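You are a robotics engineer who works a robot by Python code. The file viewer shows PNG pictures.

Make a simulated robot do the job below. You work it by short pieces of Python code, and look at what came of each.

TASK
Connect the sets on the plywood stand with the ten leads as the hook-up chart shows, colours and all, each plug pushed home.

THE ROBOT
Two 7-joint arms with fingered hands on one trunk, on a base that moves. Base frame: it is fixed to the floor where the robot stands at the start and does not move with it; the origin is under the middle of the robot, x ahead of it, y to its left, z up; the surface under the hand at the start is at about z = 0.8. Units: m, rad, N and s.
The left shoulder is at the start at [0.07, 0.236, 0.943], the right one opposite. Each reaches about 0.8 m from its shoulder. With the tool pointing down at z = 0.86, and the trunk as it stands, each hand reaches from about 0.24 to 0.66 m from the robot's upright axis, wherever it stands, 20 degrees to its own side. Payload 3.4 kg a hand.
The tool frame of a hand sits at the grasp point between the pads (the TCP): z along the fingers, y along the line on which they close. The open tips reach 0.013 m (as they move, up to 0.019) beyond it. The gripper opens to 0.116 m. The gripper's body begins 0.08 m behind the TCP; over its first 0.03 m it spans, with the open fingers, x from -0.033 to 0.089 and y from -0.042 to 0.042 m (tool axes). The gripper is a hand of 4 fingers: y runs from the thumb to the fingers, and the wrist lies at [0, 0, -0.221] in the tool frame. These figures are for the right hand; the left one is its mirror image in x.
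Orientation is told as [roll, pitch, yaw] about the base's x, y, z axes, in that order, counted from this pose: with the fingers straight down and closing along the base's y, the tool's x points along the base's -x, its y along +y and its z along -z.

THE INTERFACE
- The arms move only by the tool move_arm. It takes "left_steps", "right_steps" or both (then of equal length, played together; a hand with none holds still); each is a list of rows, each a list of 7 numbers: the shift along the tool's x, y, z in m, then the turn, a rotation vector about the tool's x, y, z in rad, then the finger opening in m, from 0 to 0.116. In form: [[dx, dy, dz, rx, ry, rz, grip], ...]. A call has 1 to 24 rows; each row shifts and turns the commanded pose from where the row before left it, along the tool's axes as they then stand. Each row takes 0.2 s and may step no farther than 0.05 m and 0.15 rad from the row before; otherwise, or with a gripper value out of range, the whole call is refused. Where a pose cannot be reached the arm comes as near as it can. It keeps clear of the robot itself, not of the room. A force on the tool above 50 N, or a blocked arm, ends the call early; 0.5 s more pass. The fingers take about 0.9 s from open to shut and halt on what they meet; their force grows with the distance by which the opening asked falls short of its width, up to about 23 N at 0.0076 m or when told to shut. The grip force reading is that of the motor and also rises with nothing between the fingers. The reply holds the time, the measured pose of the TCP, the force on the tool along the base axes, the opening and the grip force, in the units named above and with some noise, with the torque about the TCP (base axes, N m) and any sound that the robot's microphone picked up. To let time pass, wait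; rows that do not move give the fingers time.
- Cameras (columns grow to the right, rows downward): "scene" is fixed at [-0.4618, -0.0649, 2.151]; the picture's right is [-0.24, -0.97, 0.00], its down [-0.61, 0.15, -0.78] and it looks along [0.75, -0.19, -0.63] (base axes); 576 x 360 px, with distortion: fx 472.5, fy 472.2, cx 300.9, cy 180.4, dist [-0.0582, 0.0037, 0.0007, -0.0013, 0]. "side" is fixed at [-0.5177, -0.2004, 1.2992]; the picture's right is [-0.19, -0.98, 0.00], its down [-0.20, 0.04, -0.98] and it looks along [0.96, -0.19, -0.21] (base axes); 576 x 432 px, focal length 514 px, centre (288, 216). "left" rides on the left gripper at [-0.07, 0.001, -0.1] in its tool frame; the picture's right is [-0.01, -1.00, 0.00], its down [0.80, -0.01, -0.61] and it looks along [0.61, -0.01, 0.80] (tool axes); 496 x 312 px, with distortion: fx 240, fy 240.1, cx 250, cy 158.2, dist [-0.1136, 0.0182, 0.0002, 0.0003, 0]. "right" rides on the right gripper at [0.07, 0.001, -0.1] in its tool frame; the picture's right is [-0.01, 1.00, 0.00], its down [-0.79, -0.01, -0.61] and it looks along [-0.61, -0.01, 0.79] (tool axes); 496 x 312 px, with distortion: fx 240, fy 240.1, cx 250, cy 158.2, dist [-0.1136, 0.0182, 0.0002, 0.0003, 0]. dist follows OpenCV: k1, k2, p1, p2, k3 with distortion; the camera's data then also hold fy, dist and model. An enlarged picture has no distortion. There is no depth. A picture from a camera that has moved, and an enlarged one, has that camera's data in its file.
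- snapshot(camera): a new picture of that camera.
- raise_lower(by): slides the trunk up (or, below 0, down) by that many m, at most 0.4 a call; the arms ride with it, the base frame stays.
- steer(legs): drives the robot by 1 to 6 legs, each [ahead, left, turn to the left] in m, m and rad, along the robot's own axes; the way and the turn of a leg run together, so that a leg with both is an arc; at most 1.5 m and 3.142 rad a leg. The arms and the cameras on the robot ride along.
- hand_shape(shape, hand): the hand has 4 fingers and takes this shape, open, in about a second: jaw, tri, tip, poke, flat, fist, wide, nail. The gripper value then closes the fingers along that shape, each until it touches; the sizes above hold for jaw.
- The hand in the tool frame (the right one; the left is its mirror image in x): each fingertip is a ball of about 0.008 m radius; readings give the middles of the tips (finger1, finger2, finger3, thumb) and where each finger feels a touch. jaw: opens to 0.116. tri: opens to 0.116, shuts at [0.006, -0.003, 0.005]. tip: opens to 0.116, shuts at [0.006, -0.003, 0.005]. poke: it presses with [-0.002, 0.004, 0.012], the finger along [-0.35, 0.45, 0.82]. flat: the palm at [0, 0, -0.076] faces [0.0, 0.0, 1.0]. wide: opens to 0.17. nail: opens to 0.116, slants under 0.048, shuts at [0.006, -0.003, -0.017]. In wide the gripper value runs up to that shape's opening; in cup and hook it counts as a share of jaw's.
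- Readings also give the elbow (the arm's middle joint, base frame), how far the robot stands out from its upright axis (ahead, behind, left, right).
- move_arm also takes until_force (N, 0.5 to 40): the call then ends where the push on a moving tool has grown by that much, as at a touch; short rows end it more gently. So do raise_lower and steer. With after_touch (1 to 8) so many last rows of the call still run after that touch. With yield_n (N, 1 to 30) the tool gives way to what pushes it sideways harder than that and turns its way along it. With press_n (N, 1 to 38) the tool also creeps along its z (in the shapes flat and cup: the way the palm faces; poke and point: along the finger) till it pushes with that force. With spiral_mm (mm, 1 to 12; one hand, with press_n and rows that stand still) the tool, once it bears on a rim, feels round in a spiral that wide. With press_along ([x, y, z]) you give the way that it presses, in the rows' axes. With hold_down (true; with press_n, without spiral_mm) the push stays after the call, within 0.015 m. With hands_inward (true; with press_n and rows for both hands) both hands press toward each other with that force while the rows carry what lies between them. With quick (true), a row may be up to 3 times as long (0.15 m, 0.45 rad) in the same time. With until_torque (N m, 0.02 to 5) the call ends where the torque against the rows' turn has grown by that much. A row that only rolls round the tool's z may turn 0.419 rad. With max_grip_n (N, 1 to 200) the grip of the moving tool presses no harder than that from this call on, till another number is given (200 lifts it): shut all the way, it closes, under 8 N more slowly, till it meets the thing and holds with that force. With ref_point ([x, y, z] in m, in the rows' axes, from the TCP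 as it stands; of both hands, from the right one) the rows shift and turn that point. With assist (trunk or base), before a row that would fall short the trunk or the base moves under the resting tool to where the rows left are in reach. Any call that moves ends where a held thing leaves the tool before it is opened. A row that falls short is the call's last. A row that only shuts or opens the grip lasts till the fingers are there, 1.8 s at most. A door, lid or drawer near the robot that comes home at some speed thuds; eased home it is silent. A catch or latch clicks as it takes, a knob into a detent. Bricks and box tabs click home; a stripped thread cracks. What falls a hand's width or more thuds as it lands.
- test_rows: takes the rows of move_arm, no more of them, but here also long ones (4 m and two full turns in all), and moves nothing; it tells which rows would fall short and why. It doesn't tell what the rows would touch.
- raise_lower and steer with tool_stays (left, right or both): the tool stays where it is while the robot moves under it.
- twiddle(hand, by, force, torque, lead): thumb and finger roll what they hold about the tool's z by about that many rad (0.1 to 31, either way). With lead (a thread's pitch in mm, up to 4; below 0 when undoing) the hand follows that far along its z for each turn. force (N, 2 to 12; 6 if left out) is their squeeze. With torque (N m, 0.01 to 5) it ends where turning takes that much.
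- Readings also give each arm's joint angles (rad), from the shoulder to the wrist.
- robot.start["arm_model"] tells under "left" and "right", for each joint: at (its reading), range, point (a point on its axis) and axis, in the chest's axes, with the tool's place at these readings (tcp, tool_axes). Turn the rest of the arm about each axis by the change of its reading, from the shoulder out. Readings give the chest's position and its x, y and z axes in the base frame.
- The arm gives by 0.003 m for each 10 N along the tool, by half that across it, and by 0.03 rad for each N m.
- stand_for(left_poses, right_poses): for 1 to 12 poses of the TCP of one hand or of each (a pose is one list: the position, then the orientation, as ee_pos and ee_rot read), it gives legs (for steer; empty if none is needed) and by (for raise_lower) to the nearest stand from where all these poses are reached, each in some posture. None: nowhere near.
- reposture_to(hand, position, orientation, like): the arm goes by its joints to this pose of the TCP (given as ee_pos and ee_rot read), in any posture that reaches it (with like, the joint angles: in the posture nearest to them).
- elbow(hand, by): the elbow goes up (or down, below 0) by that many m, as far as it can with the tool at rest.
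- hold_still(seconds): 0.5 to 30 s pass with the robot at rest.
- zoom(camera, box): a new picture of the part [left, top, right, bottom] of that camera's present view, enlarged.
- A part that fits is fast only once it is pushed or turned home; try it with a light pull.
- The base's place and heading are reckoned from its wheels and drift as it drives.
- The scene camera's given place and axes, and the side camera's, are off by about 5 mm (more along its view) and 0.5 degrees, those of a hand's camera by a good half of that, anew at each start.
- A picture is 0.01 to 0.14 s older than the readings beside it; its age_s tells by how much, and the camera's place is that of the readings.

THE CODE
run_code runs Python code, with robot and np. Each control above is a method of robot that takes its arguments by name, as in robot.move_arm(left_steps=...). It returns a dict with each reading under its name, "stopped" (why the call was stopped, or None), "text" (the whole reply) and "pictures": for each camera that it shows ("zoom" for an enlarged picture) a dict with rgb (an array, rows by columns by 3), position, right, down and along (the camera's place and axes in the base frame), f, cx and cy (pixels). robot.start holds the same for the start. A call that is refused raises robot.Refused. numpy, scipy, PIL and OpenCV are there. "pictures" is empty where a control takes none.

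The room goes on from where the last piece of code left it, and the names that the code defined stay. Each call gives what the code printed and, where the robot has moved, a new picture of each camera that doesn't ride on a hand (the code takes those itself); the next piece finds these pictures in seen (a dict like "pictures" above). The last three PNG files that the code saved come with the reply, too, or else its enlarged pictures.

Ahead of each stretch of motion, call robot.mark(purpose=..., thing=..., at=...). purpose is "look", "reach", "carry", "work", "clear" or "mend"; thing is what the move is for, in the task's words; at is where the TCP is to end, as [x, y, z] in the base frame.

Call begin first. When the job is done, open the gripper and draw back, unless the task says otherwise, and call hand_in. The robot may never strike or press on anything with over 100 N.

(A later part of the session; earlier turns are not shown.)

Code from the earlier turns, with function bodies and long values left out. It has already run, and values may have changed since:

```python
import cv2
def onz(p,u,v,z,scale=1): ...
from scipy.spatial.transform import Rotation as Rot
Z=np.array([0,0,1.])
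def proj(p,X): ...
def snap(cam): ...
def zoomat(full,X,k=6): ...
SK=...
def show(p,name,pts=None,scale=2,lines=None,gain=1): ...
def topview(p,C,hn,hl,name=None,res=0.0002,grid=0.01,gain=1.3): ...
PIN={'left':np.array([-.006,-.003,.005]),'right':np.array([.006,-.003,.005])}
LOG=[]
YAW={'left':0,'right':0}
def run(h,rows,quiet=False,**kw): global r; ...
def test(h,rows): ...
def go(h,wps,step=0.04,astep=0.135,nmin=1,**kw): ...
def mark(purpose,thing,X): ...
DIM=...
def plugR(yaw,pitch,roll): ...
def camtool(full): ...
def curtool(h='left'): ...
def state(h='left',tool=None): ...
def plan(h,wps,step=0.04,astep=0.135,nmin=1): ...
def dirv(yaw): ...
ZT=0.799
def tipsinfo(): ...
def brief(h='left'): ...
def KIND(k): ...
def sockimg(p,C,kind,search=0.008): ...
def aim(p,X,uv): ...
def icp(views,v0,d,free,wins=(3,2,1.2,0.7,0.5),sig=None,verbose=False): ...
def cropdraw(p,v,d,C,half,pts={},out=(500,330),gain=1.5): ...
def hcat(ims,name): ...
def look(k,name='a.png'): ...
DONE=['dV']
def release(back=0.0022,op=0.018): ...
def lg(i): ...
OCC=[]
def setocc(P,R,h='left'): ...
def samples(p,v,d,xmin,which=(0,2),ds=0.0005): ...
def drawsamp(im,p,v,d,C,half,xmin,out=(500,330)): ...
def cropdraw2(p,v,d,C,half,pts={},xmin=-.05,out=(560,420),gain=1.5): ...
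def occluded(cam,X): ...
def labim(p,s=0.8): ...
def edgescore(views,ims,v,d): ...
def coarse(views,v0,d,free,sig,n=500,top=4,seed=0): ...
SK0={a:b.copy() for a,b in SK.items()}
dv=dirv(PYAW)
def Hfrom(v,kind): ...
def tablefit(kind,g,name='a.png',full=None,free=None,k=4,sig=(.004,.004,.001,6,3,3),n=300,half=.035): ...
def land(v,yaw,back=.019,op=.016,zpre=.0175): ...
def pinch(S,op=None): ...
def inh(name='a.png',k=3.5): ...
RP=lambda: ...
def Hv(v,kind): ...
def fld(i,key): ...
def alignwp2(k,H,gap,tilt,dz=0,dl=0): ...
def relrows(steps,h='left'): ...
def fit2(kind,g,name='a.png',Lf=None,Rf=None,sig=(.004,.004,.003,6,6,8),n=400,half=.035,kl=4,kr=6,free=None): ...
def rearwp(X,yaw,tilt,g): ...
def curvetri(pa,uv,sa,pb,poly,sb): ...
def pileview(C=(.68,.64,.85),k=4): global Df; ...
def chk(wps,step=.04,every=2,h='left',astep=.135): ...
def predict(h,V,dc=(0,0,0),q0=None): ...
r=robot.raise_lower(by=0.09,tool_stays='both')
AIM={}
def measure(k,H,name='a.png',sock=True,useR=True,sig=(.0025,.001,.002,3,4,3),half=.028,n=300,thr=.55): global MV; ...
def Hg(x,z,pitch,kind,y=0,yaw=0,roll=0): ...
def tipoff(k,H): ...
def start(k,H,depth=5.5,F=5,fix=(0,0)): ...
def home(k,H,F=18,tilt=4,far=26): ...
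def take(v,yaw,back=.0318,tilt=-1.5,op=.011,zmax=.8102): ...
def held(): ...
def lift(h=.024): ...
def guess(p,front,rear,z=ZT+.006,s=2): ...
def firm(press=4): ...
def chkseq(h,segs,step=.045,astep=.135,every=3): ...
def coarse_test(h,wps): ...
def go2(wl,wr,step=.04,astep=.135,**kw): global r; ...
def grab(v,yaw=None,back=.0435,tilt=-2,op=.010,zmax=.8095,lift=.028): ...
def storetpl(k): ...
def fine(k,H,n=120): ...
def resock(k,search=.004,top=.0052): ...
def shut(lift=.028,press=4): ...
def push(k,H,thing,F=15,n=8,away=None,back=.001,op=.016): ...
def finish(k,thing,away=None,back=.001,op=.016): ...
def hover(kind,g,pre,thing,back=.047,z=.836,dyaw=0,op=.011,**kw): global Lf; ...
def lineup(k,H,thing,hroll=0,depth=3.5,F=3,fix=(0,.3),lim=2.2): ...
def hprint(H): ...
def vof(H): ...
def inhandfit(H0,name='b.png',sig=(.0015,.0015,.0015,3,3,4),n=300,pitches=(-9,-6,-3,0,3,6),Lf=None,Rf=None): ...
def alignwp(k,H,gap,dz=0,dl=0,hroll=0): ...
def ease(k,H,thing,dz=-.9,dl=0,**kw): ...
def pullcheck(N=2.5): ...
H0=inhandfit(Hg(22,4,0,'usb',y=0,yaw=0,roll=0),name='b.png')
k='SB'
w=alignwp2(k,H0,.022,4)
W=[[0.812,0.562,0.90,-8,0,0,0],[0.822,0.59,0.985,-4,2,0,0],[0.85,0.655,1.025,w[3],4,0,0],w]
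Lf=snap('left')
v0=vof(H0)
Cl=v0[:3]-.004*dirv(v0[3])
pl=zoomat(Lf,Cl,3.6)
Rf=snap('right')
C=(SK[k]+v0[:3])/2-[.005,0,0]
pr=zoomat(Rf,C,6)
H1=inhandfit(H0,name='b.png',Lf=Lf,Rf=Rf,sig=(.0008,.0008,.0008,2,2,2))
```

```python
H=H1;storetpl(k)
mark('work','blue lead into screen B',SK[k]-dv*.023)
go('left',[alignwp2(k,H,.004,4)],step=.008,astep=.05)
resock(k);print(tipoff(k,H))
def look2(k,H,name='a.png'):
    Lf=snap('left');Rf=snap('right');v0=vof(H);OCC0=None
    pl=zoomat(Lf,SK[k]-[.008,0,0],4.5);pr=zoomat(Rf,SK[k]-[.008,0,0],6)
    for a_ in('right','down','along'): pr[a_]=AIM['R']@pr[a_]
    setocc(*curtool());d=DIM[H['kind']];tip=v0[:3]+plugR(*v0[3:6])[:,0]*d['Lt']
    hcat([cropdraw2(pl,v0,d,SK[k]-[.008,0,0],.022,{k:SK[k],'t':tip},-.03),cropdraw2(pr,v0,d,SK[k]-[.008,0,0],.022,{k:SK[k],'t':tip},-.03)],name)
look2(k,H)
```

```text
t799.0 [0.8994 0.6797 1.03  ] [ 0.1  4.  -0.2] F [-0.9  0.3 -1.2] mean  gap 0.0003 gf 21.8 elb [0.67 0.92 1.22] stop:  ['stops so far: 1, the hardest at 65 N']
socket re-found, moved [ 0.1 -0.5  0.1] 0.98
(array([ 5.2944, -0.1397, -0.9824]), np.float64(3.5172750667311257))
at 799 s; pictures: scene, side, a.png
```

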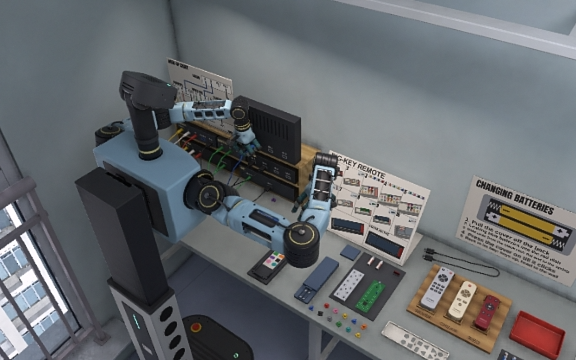

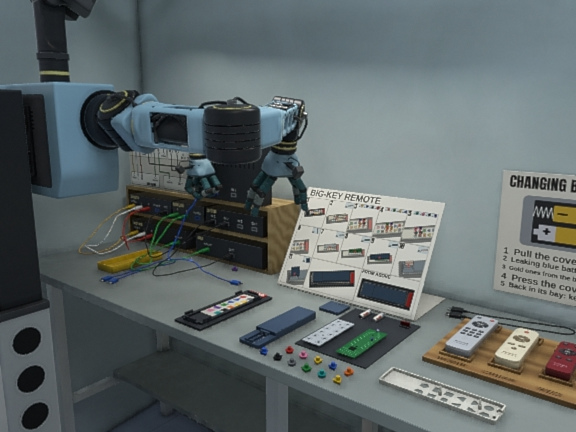

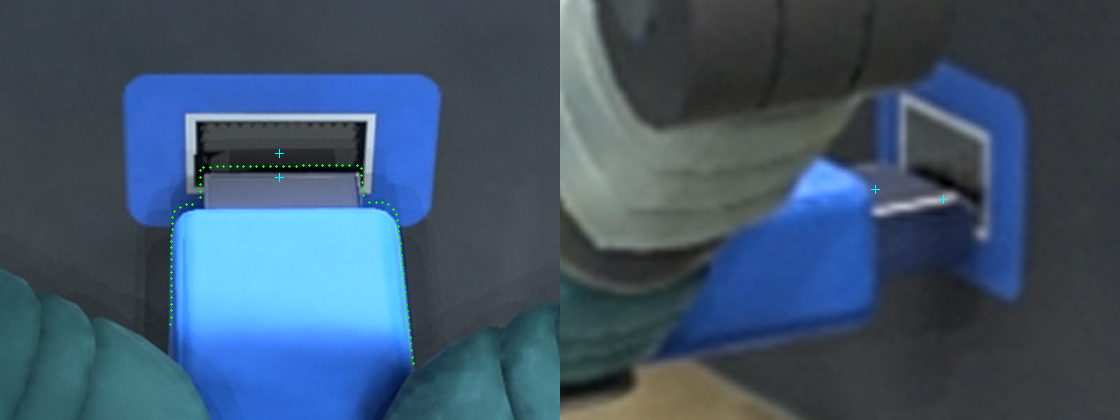

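```python
def relfit(k,H,name='a.png',apply=True,xmin=-.004,rng=9):
    """plug and socket in both pictures; moves SK[k] so that their offset agrees with both"""
    kind=H['kind'];d=DIM[kind];Lf=snap('left');Rf=snap('right');P,R=camtool(Lf)
    e=Rot.from_matrix(R@H['R']).as_euler('ZYX',degrees=True);v0=np.r_[P+R@H['front'],e[0],-e[1],e[2]]
    C=(SK[k]+v0[:3])/2;pr=zoomat(Rf,C,6);pl=zoomat(Lf,C,4.5)
    uv,s_=sockimg(pr,SK[k],kind);ds=uv-proj(pr,SK[k]);OCC.clear()
    imr=labim(pr,1.0);S,pm=samples(pr,v0,d,xmin);U=proj(pr,v0[:3]+S[:,:3]@plugR(*v0[3:6]).T);w=max(.0004*pm,1.);mm=pm*.001
    def sc(a,b):
        Q=(U+np.array([a,b])*mm)[:,None]+S[:,None,3:5]*np.array([-w,w])[None,:,None]-.5
        q=cv2.remap(imr,Q[...,0].astype(np.float32),Q[...,1].astype(np.float32),cv2.INTER_LINEAR,borderMode=cv2.BORDER_REPLICATE)
        return (np.tanh(np.linalg.norm(q[:,1]-q[:,0],axis=1)/25)*S[:,5]).sum()/(S[:,5].sum()+10)
    s,a,b=max((sc(a,b),a,b) for a in np.arange(-rng,rng+.1,.4) for b in np.arange(-rng,rng+.1,.4))
    s,a,b=max((sc(a+i,b+j),a+i,b+j) for i in np.arange(-.4,.41,.1) for j in np.arange(-.4,.41,.1))
    dr=SK[k]-pl['position'];dr/=np.linalg.norm(dr);g=(proj(pr,SK[k]+dr*.001)-proj(pr,SK[k]))/mm
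    e=ds/mm-np.array([a,b]);t=e@g/(g@g);print('right cam: socket off',np.round(ds/mm,1),round(s_,2),'plug off',round(a,1),round(b,1),round(s,2),'-> along left ray %.1f mm, across %.1f'%(t,np.linalg.norm(e-t*g)))
    if apply: SK[k]=SK[k]+dr*t*.001
    pr['cx']+=a*mm;pr['cy']+=b*mm;tip=v0[:3]+plugR(*v0[3:6])[:,0]*d['Lt']
    i2=cropdraw2(pr,v0,d,C,.022,{k:SK[k]},xmin);setocc(P,R)
    hcat([cropdraw2(pl,v0,d,C,.022,{k:SK[k]},-.03),i2],name);return t,dr
t,dr=relfit(k,H,apply=False);print(dr)
```

```text
right cam: socket off [-2.7 -1.7] 0.47 plug off 5.8 3.3 0.5 -> along left ray -9.7 mm, across 0.2
[ 0.8592 -0.0131 -0.5114]
at 799 s; pictures: a.png
```

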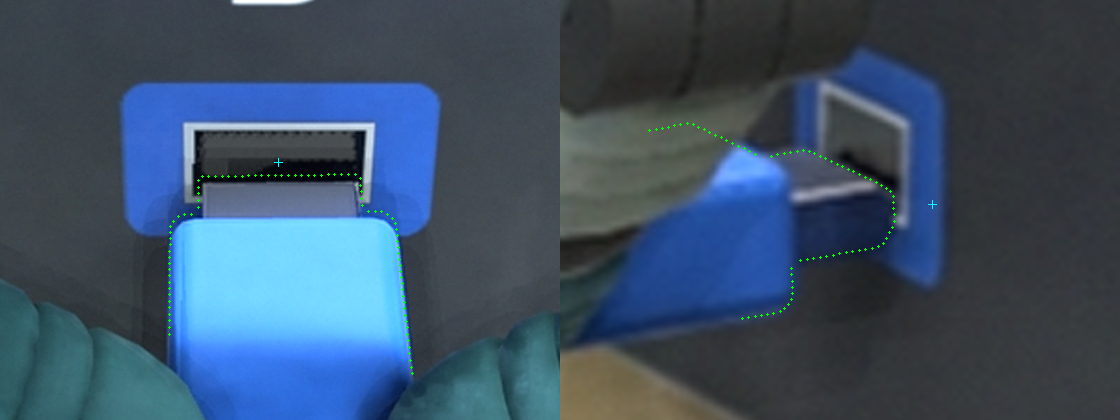

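```python
SK[k]=SK[k]-dr*.0064;print(SK[k],tipoff(k,H))
run('left',relrows([(-1.5,0,.5,0),(-.3,0,2.0,0),(0,0,0,0)]));print(tipoff(k,H));tipsinfo()
t,dr=relfit(k,H,apply=False)
```

```text
[0.9309 0.681  1.0327] (array([-0.2012,  0.069 ,  2.2908]), np.float64(3.5172750667311257))
t799.7 [0.8982 0.6794 1.0306] [ 0.1  4.1 -0.3] F [-0.6 -0.1  0.4] mean  gap 0.0003 gf 22.0 elb [0.67 0.92 1.22] stop:  ['stops so far: 1, the hardest at 65 N']
(array([1.0876, 0.3481, 1.6983]), np.float64(3.5579719485822787))
   tips [[-0.0191, 0.0072, -0.0163], [0.0187, 0.014, -0.0181], [0.0188, -0.0135, -0.0189], [-0.0195, -0.0041, -0.0175]] touch [None, [0.0181, 0.009, -0.0175], [0.019, -0.0077, -0.0185], None]
right cam: socket off [-4.   5.4] 0.52 plug off 6.9 0.7 0.5 -> along left ray -6.6 mm, across 9.8
at 803 s; pictures: scene, side, a.png
```

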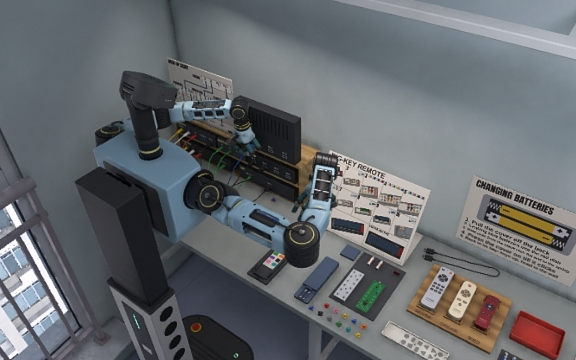

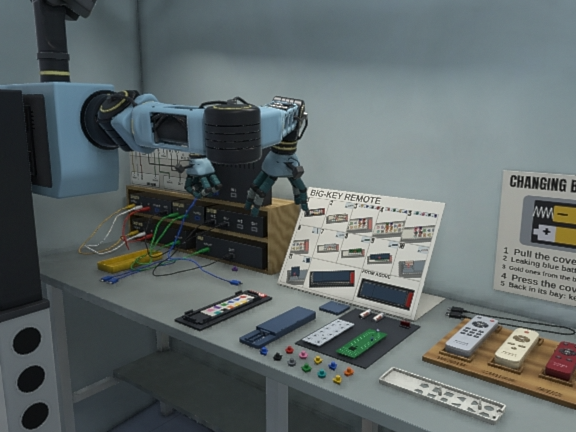

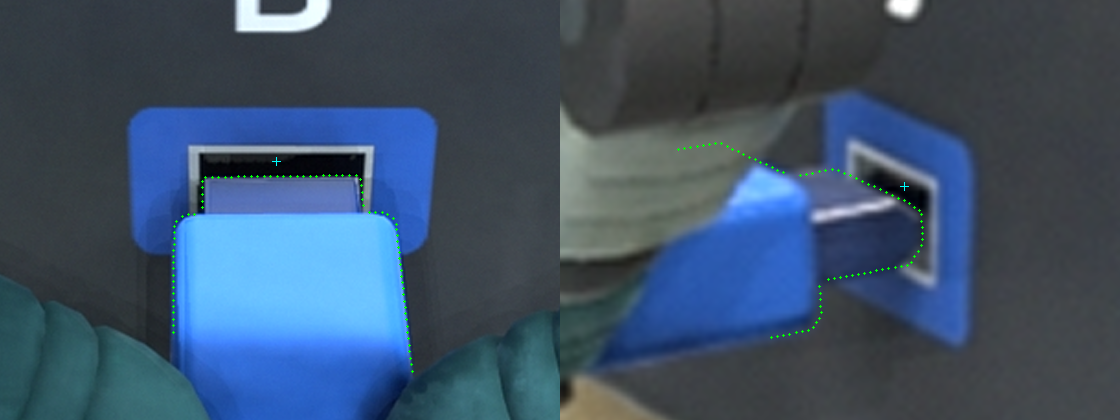

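```python
o,_=tipoff(k,H);SK[k]=SK[k]-Z*o[2]*.001-np.cross(Z,dv)*o[1]*.001
run('left',relrows([(1.5,0,0,0),(1.5,0,0,0),(1.5,0,0,.3),(1.2,0,0,.7)]),until_force=6);print(tipoff(k,H));tipsinfo()
look(k,'a.png')
```

```text
t807.4 [0.9027 0.6801 1.0326] [ 0.2  4.7 -0.3] F [-4.8  0.7 -0.1] mean  gap 0.0003 gf 21.4 elb [0.67 0.92 1.22] stop:  ['stops so far: 1, the hardest at 65 N']
(array([-3.4947, -0.7114, -2.3057]), np.float64(4.1445569081415305))
   tips [[-0.0191, 0.0072, -0.0163], [0.0187, 0.014, -0.0181], [0.0188, -0.0135, -0.0189], [-0.0195, -0.0041, -0.0175]] touch [None, [0.0176, 0.0093, -0.0181], [0.0194, -0.0079, -0.0192], None]
at 807 s; pictures: scene, side, a.png
```

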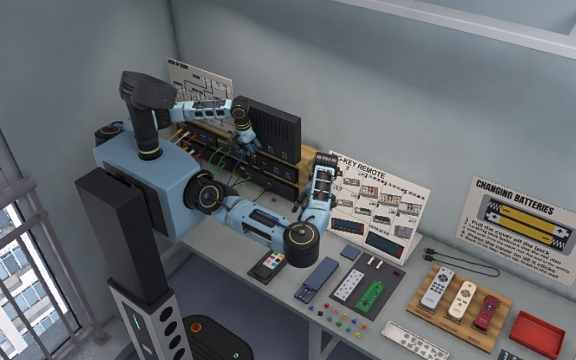

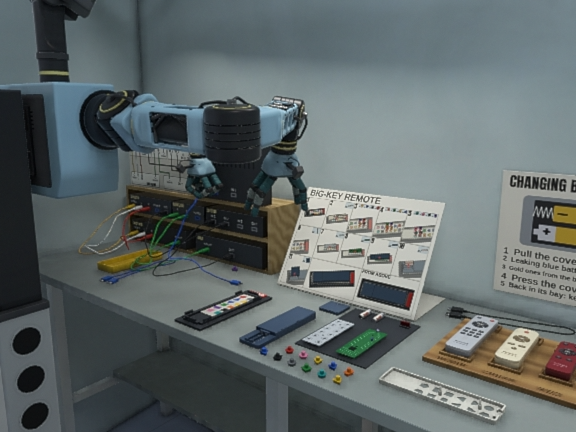

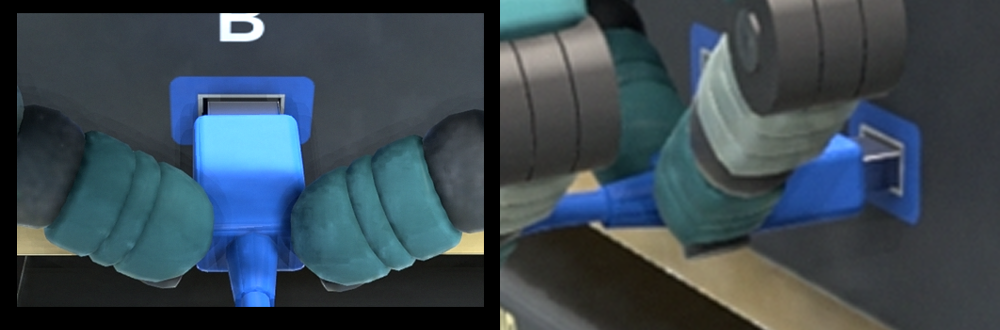

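```python
print(r['text'])
print([x for x in r.keys()])
```

```text
t: 807.4
left_ee_pos: [1.0936, -0.227, 1.014]
left_ee_rot: [0.004, 0.082, 2.282]
left_wrist_force: [-2.6, 4.1, -0.1]
left_wrist_torque: [-0.03, -0.05, 0.02]
left_finger_gap: 0.0003
left_gripper_force: 21.4
left_shape: nail
left_fingertips: [[-0.0191, 0.0072, -0.0163], [0.0187, 0.014, -0.0181], [0.0188, -0.0135, -0.0189], [-0.0195, -0.0041, -0.0175]]
left_touch: [-, [0.0176, 0.0093, -0.0181], [0.0194, -0.0079, -0.0192], -]
left_joint angles: [1.347, 0.4, -1.37, 1.407, 1.283, -1.593, -0.611]
left_elbow: [1.131, 0.0891, 1.2188]
right_ee_pos: [0.6696, -0.3954, 1.0702]
right_ee_rot: [-0.004, -0.244, 0.325]
right_wrist_force: [-0.3, -0.9, -0.4]
right_wrist_torque: [0.02, 0.0, -0.01]
right_finger_gap: 0.1147
right_gripper_force: 0.0
right_shape: jaw
right_fingertips: [[0.0188, 0.0663, 0.0037], [-0.0194, 0.0661, 0.0051], [-0.0197, -0.0664, 0.0044], [0.0191, -0.0661, 0.004]]
right_joint angles: [2.288, 1.67, -2.208, 2.124, 1.707, -1.48, -2.262]
right_elbow: [0.3456, -0.2748, 1.2556]
left joints allow a turn about the tool's z of: [2.269, -3.84]
trunk travel left (down, up): [-0.777, 0.163]
robot x, y, heading: [0.6767, 0.1247, -0.845]
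stands out: [0.576, 0.263, 0.385, 0.576]
chest position: [0.675, 0.1214, 1.2732]
chest axes: [[0.6654, -0.7465, -0.0013], [0.7465, 0.6654, 0.0011], [0.0, -0.0017, 1.0]]
stops so far: 1, the hardest at 65 N
['stopped', 'text', 't', 'left_ee_pos', 'left_ee_rot', 'left_wrist_force', 'left_wrist_torque', 'left_finger_gap', 'left_gripper_force', 'left_shape', 'left_fingertips', 'left_touch', 'left_joint angles', 'left_elbow', 'right_ee_pos', 'right_ee_rot', 'right_wrist_force', 'right_wrist_torque', 'right_finger_gap', 'right_gripper_force', 'right_shape', 'right_fingertips', 'right_joint angles', 'right_elbow', "left joints allow a turn about the tool's z of", 'trunk travel left (down, up)', 'robot x, y, heading', 'stands out', 'chest position', 'chest axes', 'stops so far', 'pictures']
at 807 s; pictures: none, as the robot has not moved
```

```python
i0=len(LOG)
run('left',relrows([(1.5,0,.5,1.0),(1.5,0,.4,1.0),(1.5,0,.2,1.0),(1.5,0,0,.8),(1.5,0,0,.4),(1.5,0,0,0),(1.5,0,0,0)]),until_force=12);print(tipoff(k,H));tipsinfo()
print(r['left_wrist_torque'],[l for t_ in LOG[i0:] for l in t_.split('\n') if 'heard' in l])
look(k,'a.png')
```

```text
t809.3 [0.9091 0.6792 1.0331] [ 0.1  9.1 -0. ] F [-13.5   1.9   0.4] mean  gap 0.0002 gf 22.0 elb [0.66 0.92 1.22] stop:  ['heard: snap', 'stops so far: 1, the hardest at 65 N']
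(array([-9.6842,  0.4115, -5.1145]), np.float64(8.59238897226423))
   tips [[-0.0191, 0.0072, -0.0163], [0.0187, 0.014, -0.0181], [0.0188, -0.0135, -0.0189], [-0.0195, -0.0041, -0.0175]] touch [None, [0.0176, 0.0095, -0.0182], [0.0188, -0.008, -0.0187], None]
[-0.19, -0.14, 0.01] ['heard: snap']
at 809 s; pictures: scene, side, a.png
```

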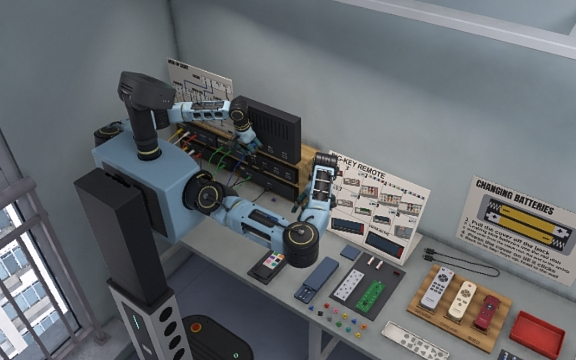

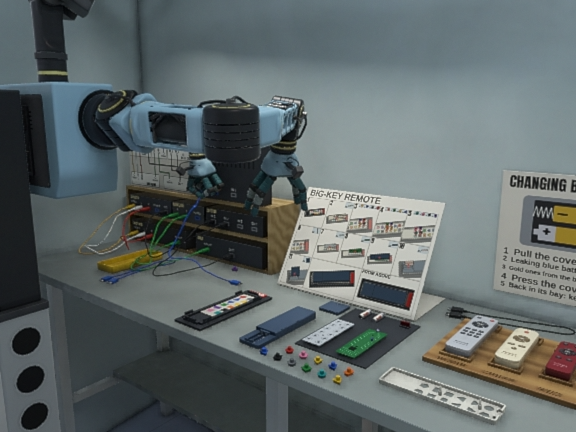

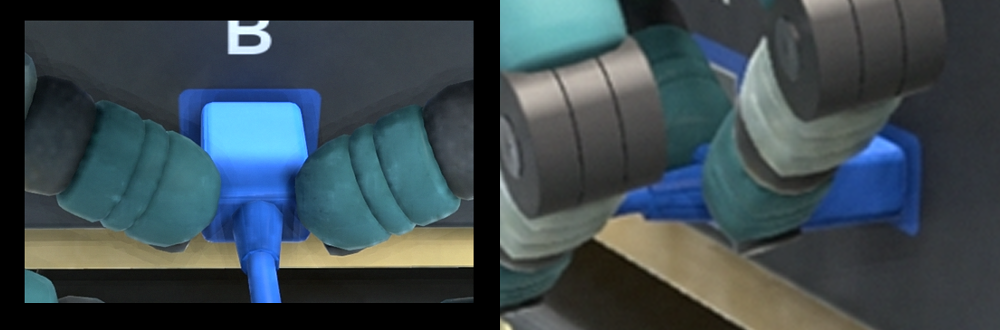

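```python
pullcheck();look(k,'a.png')
mark('clear','blue lead plug',state()[0]+[-.04,0,.04])
run('left',[[*map(float,curtool()[1].T@(dv*.001)),0,0,0,.012],[0,0,0,0,0,0,.024],[0,0,0,0,0,0,.032]]);DONE.append(k);tipsinfo()
Lf=snap('left');Rf=snap('right');show(Lf,'b.png',scale=2);show(Rf,'c.png',scale=2.4,gain=1.3)
```

```text
pull 3.6 N, hand back 0.1 mm None []
t812.6 [0.907  0.6794 1.0331] [ 0.2  9.1 -0.1] F [ 0.3 -0.5 -0.2] mean [0.2 0.1 0.2] gap 0.0314 gf 0.0 elb [0.67 0.92 1.22] stop:  ['stops so far: 1, the hardest at 65 N']
   tips [[-0.0189, 0.024, -0.0173], [0.0189, 0.0234, -0.0167], [0.0187, -0.0238, -0.0167], [-0.0192, -0.0239, -0.0171]] touch None
at 813 s; pictures: scene, side, a.png, b.png, c.png
```

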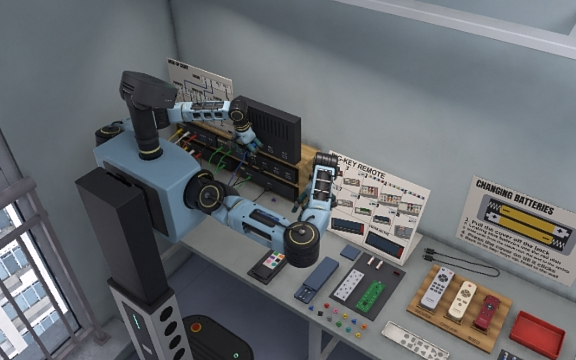

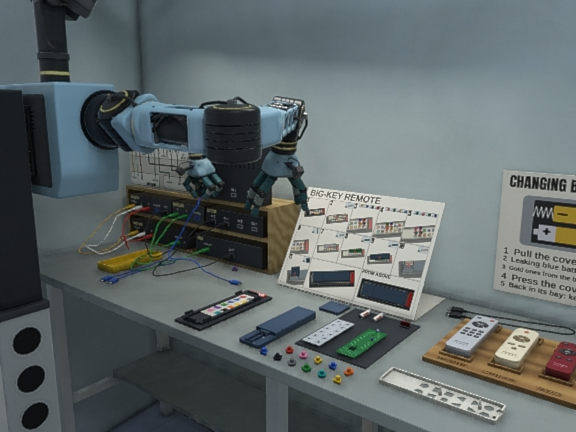

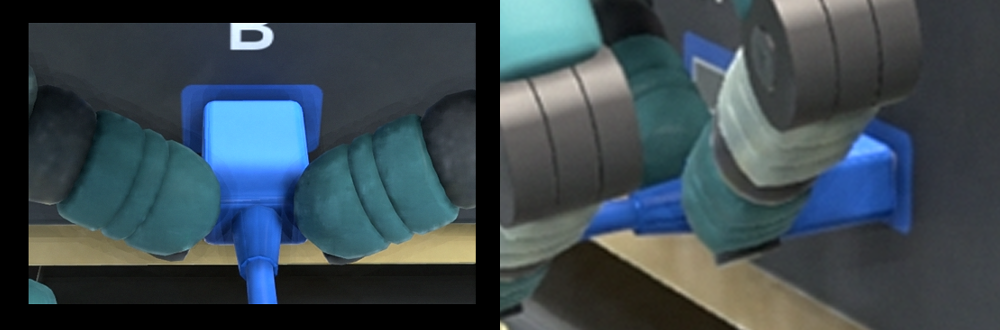

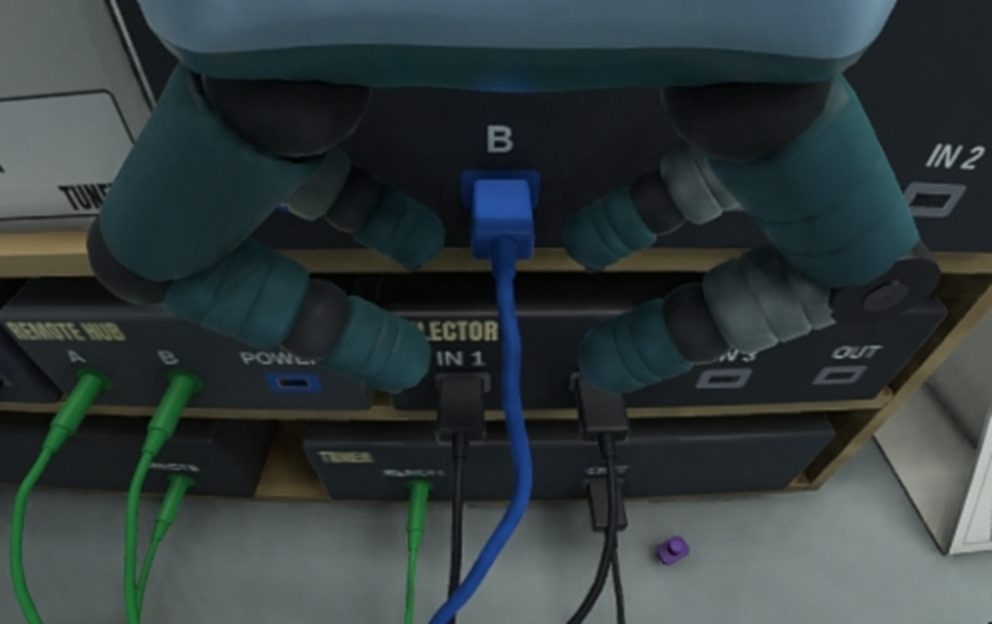

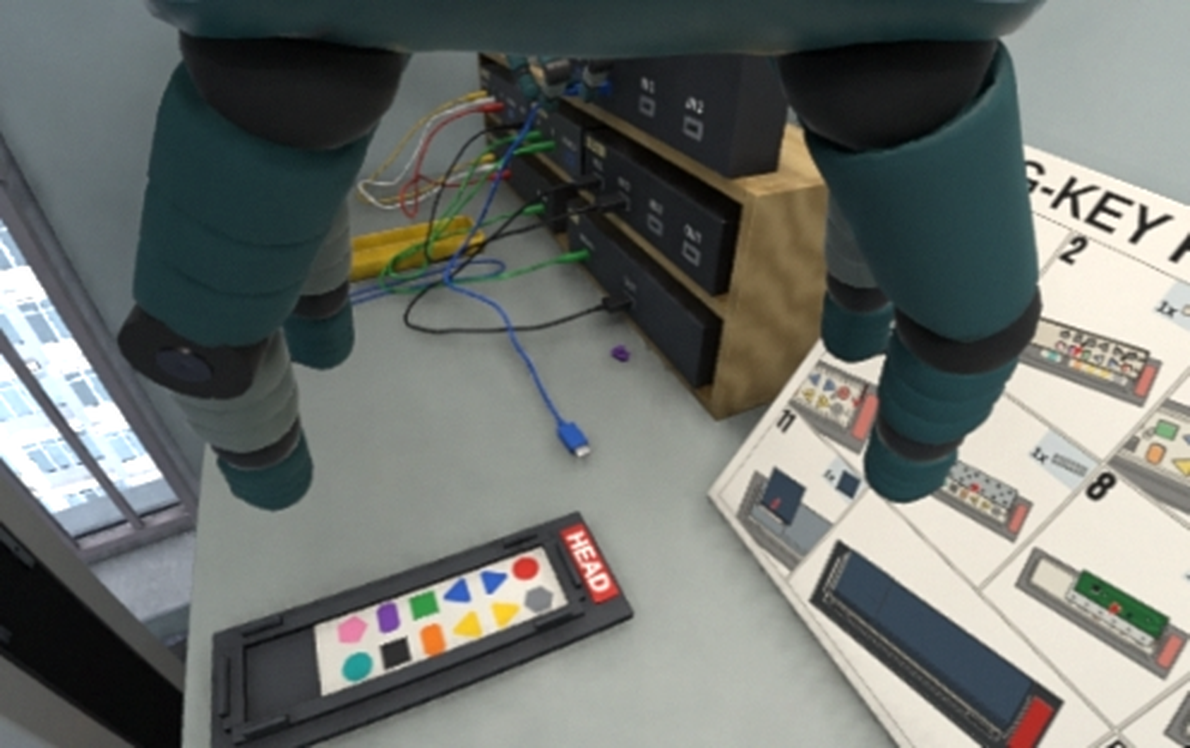

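```python
for q in SK: print(q,np.round(SK[q],4),np.round(SK0[q],4),KIND(q))
X=onz(Rf,570,437,ZT+.006,2.4);print(X)
pz=zoomat(Rf,X,5);show(pz,'a.png',scale=2)
topview(Rf,[0.78,0.58,ZT+.003],.16,.22,'b.png',res=.0004,grid=.02)
show(zoomat(Lf,SK['hP'],2.5),'c.png',scale=2,gain=1.5)
```

```text
cV [0.9259 1.126  0.9331] [0.9239 1.1263 0.9331] rca
cL [0.9268 1.0802 0.9333] [0.9268 1.0802 0.9333] rca
cR [0.9265 1.036  0.9329] [0.9275 1.036  0.9332] rca
cP [0.9271 0.9885 0.9337] [0.9271 0.9885 0.9337] usb
cO [0.9295 0.9381 0.9335] [0.9288 0.9372 0.9336] hdmi
hA [0.9305 0.8731 0.9357] [0.9298 0.8744 0.9337] jack
hB [0.9313 0.8265 0.9335] [0.9309 0.8268 0.9336] jack
hP [0.9322 0.7742 0.9337] [0.9322 0.7742 0.9337] usb
s1 [0.9348 0.6965 0.9335] [0.9342 0.6965 0.9338] hdmi
dV [0.9242 1.1161 0.8337] [0.9242 1.1161 0.8337] rca
dL [0.9256 1.0705 0.8326] [0.926  1.07   0.8342] rca
dR [0.927  1.024  0.8345] [0.927  1.0255 0.8348] rca
dM [0.93   0.8754 0.8351] [0.9298 0.8763 0.8344] jack
SA [0.9329 0.7426 1.0292] [0.9329 0.7426 1.0292] usb
s2 [0.9349 0.6372 0.9324] [0.9358 0.6372 0.9337] hdmi
s3 [0.9368 0.5788 0.9338] [0.9368 0.5788 0.9338] hdmi
sO [0.9382 0.5189 0.9338] [0.9382 0.5189 0.9338] hdmi
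tM [0.9338 0.7271 0.8338] [0.9331 0.7265 0.8335] jack
tO [0.9364 0.6161 0.834 ] [0.9358 0.6183 0.8338] hdmi
SB [0.9309 0.6806 1.031 ] [0.9348 0.682  1.0292] usb
S1 [0.9362 0.6037 1.0293] [0.9362 0.6037 1.0293] hdmi
S2 [0.9378 0.5339 1.0292] [0.9378 0.5339 1.0292] hdmi
[0.8196 0.4845 0.805 ]
at 813 s; pictures: a.png, b.png, c.png
```

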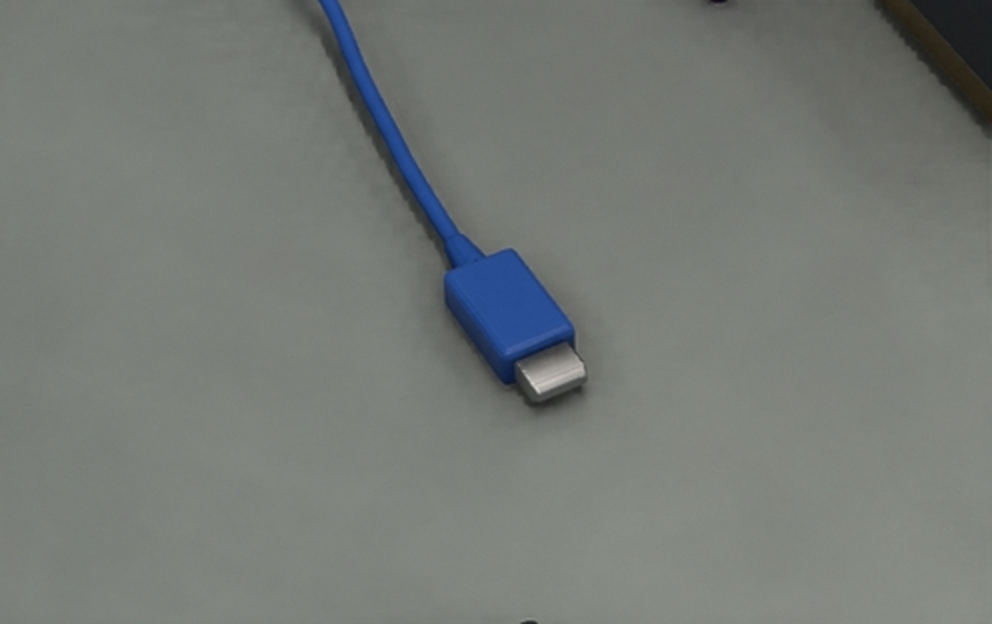

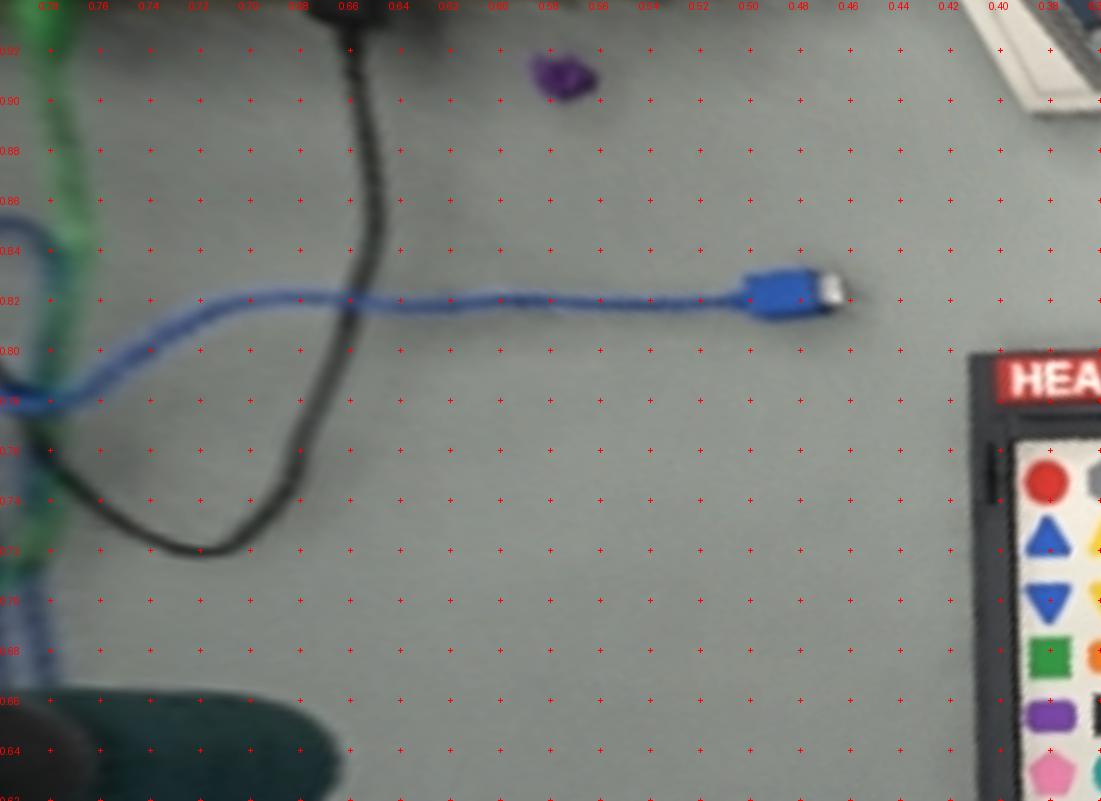

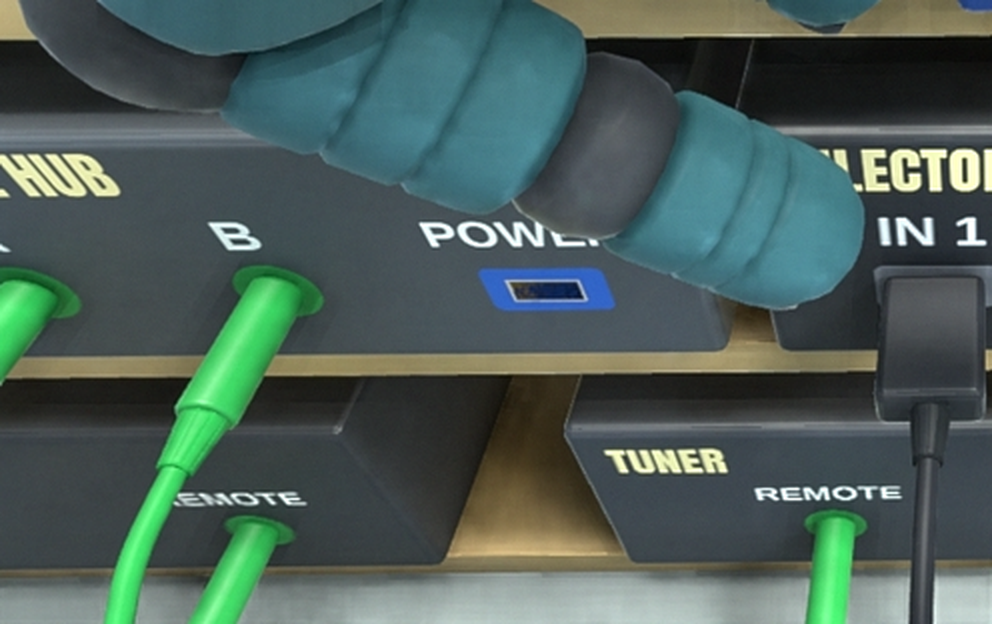

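```python
g=guess(pz,(540,345),(478,265),z=ZT+.0094,s=2);print(g)
g=[g[0],g[1],g[2]]
S=np.array([g[0],g[1],0])-.0215*dirv(g[2])
pre=[[0.897,0.679,1.052,0,7,0,.032],[0.865,0.635,1.055,-15,3,0,.030],[0.835,0.545,0.975,-55,-1,0,.028]]
W=pre+[[S[0],S[1],.858,-84,-2,0,.028],[S[0],S[1],.836,-84,-2,0,.028]]
chk(W+[[S[0],S[1],.807,-84,-1,0,.028]])
```

```text
[np.float64(0.822658322578833), np.float64(0.46910214235462083), np.float64(-82.71698392978331)]
15 left hand would fall short: row 15 (row 15: the arm would meet the robot's body; short by 0.014 m and 0.017 rad; the last pose is in reach with the trunk moved by -0.15 m; with assist the robot looks for a place from which the rows are in reach)
left fingertips at the last pose, as now bent (base frame): [[0.918, -0.257, 0.808],
[[ 0.9   0.68  1.05  0.67  0.92  1.22  0.    1.36  0.41 -1.36  1.47  1.26 -1.6  -0.57]
 [ 0.87  0.64  1.05  0.67  0.9   1.23  0.    1.38  0.35 -1.36  1.49  1.33 -1.66 -0.71]
 [ 0.85  0.6   1.04  0.68  0.88  1.22  0.    1.37  0.25 -1.39  1.44  1.35 -1.65 -0.92]
 [ 0.84  0.57  1.01  0.68  0.85  1.21  0.    1.34  0.15 -1.45  1.34  1.33 -1.6  -1.16]
 [ 0.83  0.54  0.97  0.68  0.82  1.2   0.    1.3   0.04 -1.52  1.21  1.3  -1.53 -1.41]
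 [ 0.83  0.51  0.93  0.67  0.78  1.19  0.    1.25 -0.09 -1.58  1.04  1.28 -1.45 -1.69]
 [ 0.82  0.49  0.86  0.65  0.74  1.16  0.    1.14 -0.27 -1.65  0.71  1.25 -1.32 -2.  ]
 [ 0.82  0.49  0.81  0.62  0.72  1.14  0.01  0.99 -0.35 -1.57  0.5   1.11 -1.2  -2.12]]
at 813 s; pictures: scene, side
```

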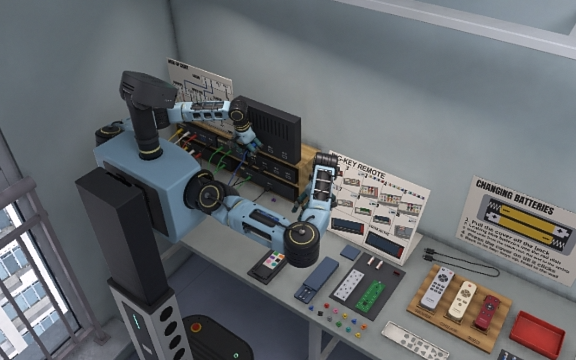

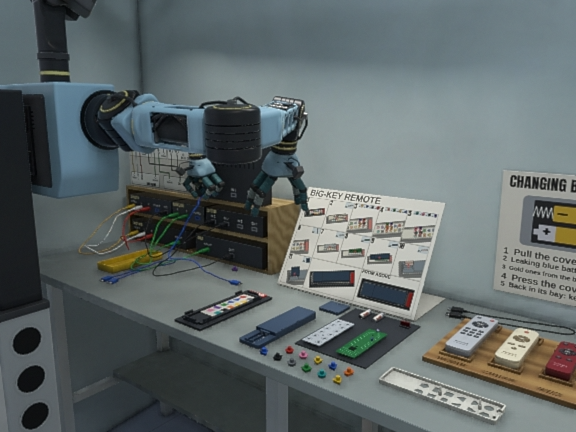

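```python
for dz,ya in[(.04,-84),(.06,-84),(.06,-88),(.08,-84)]:
    W=pre+[[S[0],S[1],.858+dz,ya,-2,0,.028],[S[0],S[1]-.006,.803+dz,ya,-1,0,.028]]
    rows,V=plan('left',W);print(dz,ya,test('left',rows)[:150])
```

```text
0.04 -84 every row is in reach
left fingertips at the last pose, as now bent (base frame): [[0.913, -0.26, 0.844], [0.887, -0.288, 0.844], [0.922, -0.321, 0.84
0.06 -84 every row is in reach
left fingertips at the last pose, as now bent (base frame): [[0.913, -0.26, 0.864], [0.887, -0.288, 0.863], [0.922, -0.321, 0.86
0.06 -88 every row is in reach
left fingertips at the last pose, as now bent (base frame): [[0.916, -0.261, 0.864], [0.888, -0.287, 0.863], [0.921, -0.322, 0.8
0.08 -84 every row is in reach
left fingertips at the last pose, as now bent (base frame): [[0.913, -0.26, 0.884], [0.887, -0.288, 0.883], [0.922, -0.321, 0.88
at 813 s; pictures: scene, side
```

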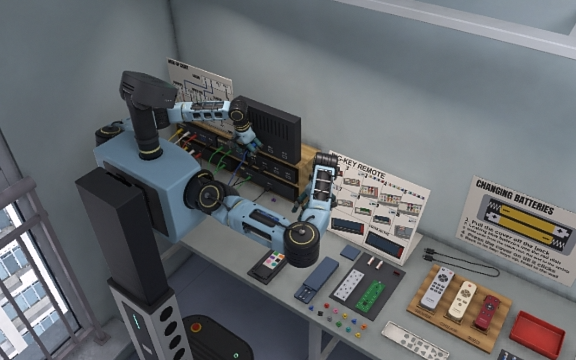

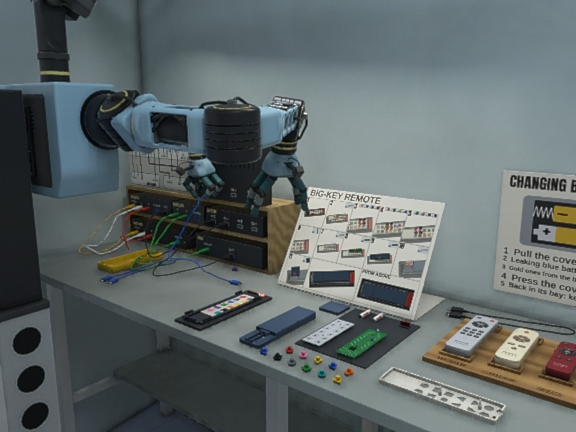

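```python
mark('reach','blue lead second plug',[S[0],S[1],.808])
go('left',pre+[[S[0],S[1],.915,-82,-2,0,.028],[S[0],S[1],.891,-84,-2,0,.028]],max_grip_n=22)
r=robot.raise_lower(by=-0.055);brief('left')
Lf=snap('left');v=tablefit('usb',g,name='b.png',full=Lf,sig=(.005,.005,.001,5,3,3),n=300);show(Lf,'a.png',scale=2)
```

```text
t815.7 [0.8167 0.4917 0.8916] [-84.2  -2.3   0.1] F [ 0.4  0.6 -0.3] mean  gap 0.0284 gf 0.1 elb [0.66 0.76 1.17] stop:  ['stops so far: 1, the hardest at 65 N']
t817.1 [0.8154 0.4917 0.836 ] [-84.2  -2.2   0.3] F [-0.6 -0.1 -0.3] mean  gap 0.0284 gf 0.1 elb [0.66 0.76 1.12] stop:  ['stops so far: 1, the hardest at 65 N']
on table [  0.8172   0.4683   0.8037 -83.4764   0.       0.    ] [(172, 0.2, -0.2)] 0.62
at 817 s; pictures: scene, side, b.png, a.png
```

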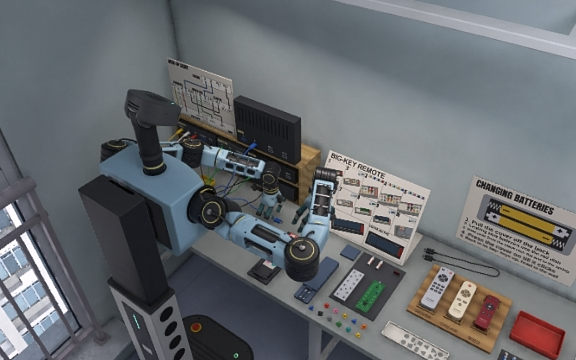

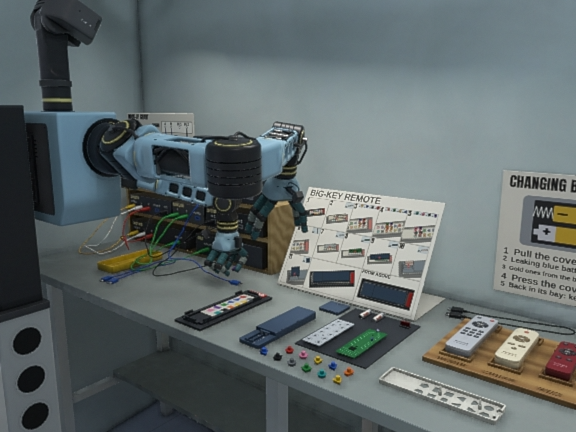

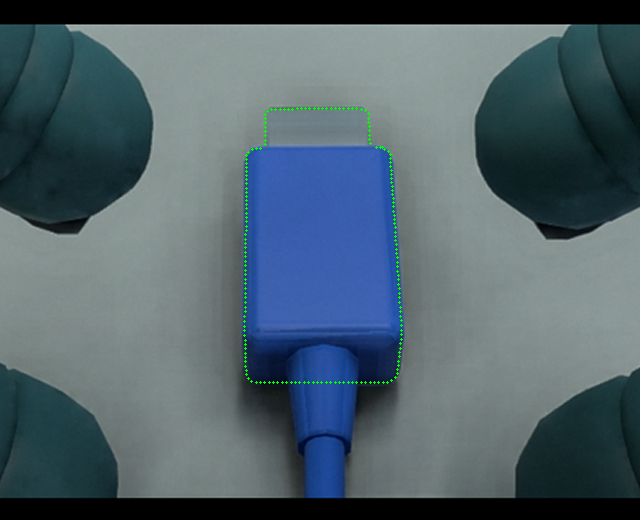

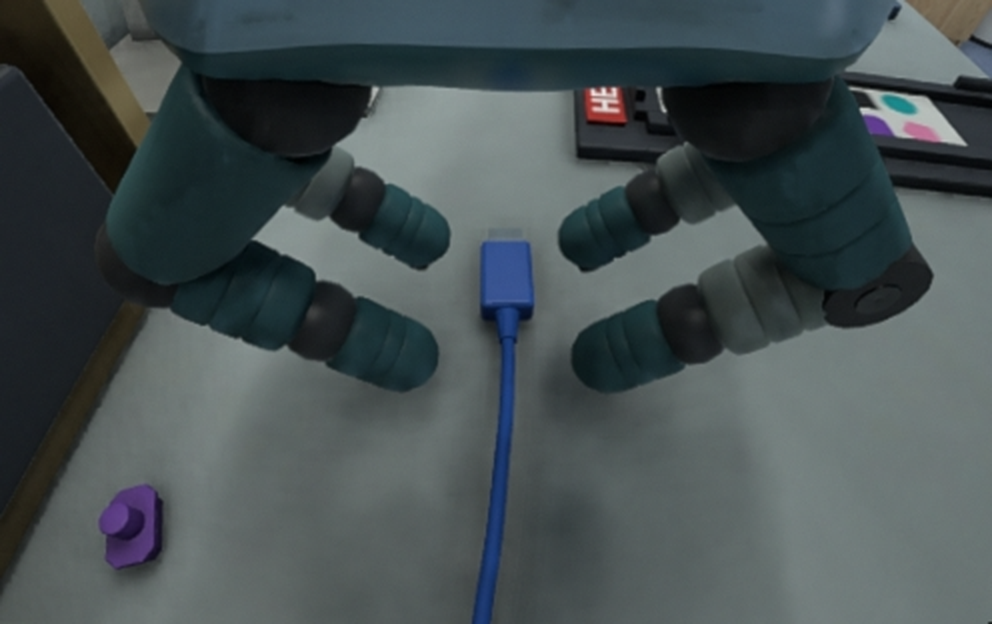

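```python
v2=tablefit('usb',v,name=None,full=Lf,free=[0,1,2,3],sig=(.002,.003,.003,2,3,3),n=200)
def bodygrab(v,kind,yaw=None,back=.0215,op=.028,tilt=-1):
    yaw=v[3] if yaw is None else yaw;yaw+=360*np.round((YAW['left']-yaw)/360)
    S=v[:3]-back*dirv(v[3])
    go('left',[[S[0],S[1],ZT+.0175,yaw,tilt,0,op]],step=.013,astep=.07,quiet=True);pinch(S);tipsinfo()
    Lf=snap('left');P,R=camtool(Lf);p=P+R@PIN['left']
    g=np.r_[v[:2],p[2]-.0038,v[3],0,0];u=tablefit(kind,g,name='b.png',full=Lf,sig=(.003,.003,.001,3,3,3),n=200)
    d=dirv(state()[1][0]);print('plug front ahead/left of pinch',np.round([(u[:3]-p)@d*1000,(u[:3]-p)@np.cross(Z,d)*1000],1));show(Lf,'a.png',scale=2);return u
vv=(v+v2)/2
u=bodygrab(vv,'usb')
```

```text
on table [  0.817    0.4705   0.8063 -83.516    0.       0.    ] [(174, 0.07, -0.01)] 0.65
t819.7 [0.8161 0.4906 0.809 ] [-83.3  -1.1  -0.2] F [0.3 0.  0.1] mean  gap 0.0284 gf 0.1 elb [0.65 0.75 1.1 ] stop: stopped in row 6 (left hand): the force on the tool changed by as much as was asked; the c ['stops so far: 1, the hardest at 65 N']
   tips [[-0.0185, 0.0221, -0.0174], [0.0192, 0.0213, -0.0171], [0.0197, -0.0218, -0.0182], [-0.0184, -0.0216, -0.0178]] touch [None, [0.0223, 0.0203, -0.0076], None, None]
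on table [  0.8177   0.4689   0.8052 -83.4087   0.       0.    ] [(167, 0.12, -0.12)] 0.64
plug front ahead/left of pinch [21.7 -0.9]
at 820 s; pictures: scene, side, b.png, a.png
```

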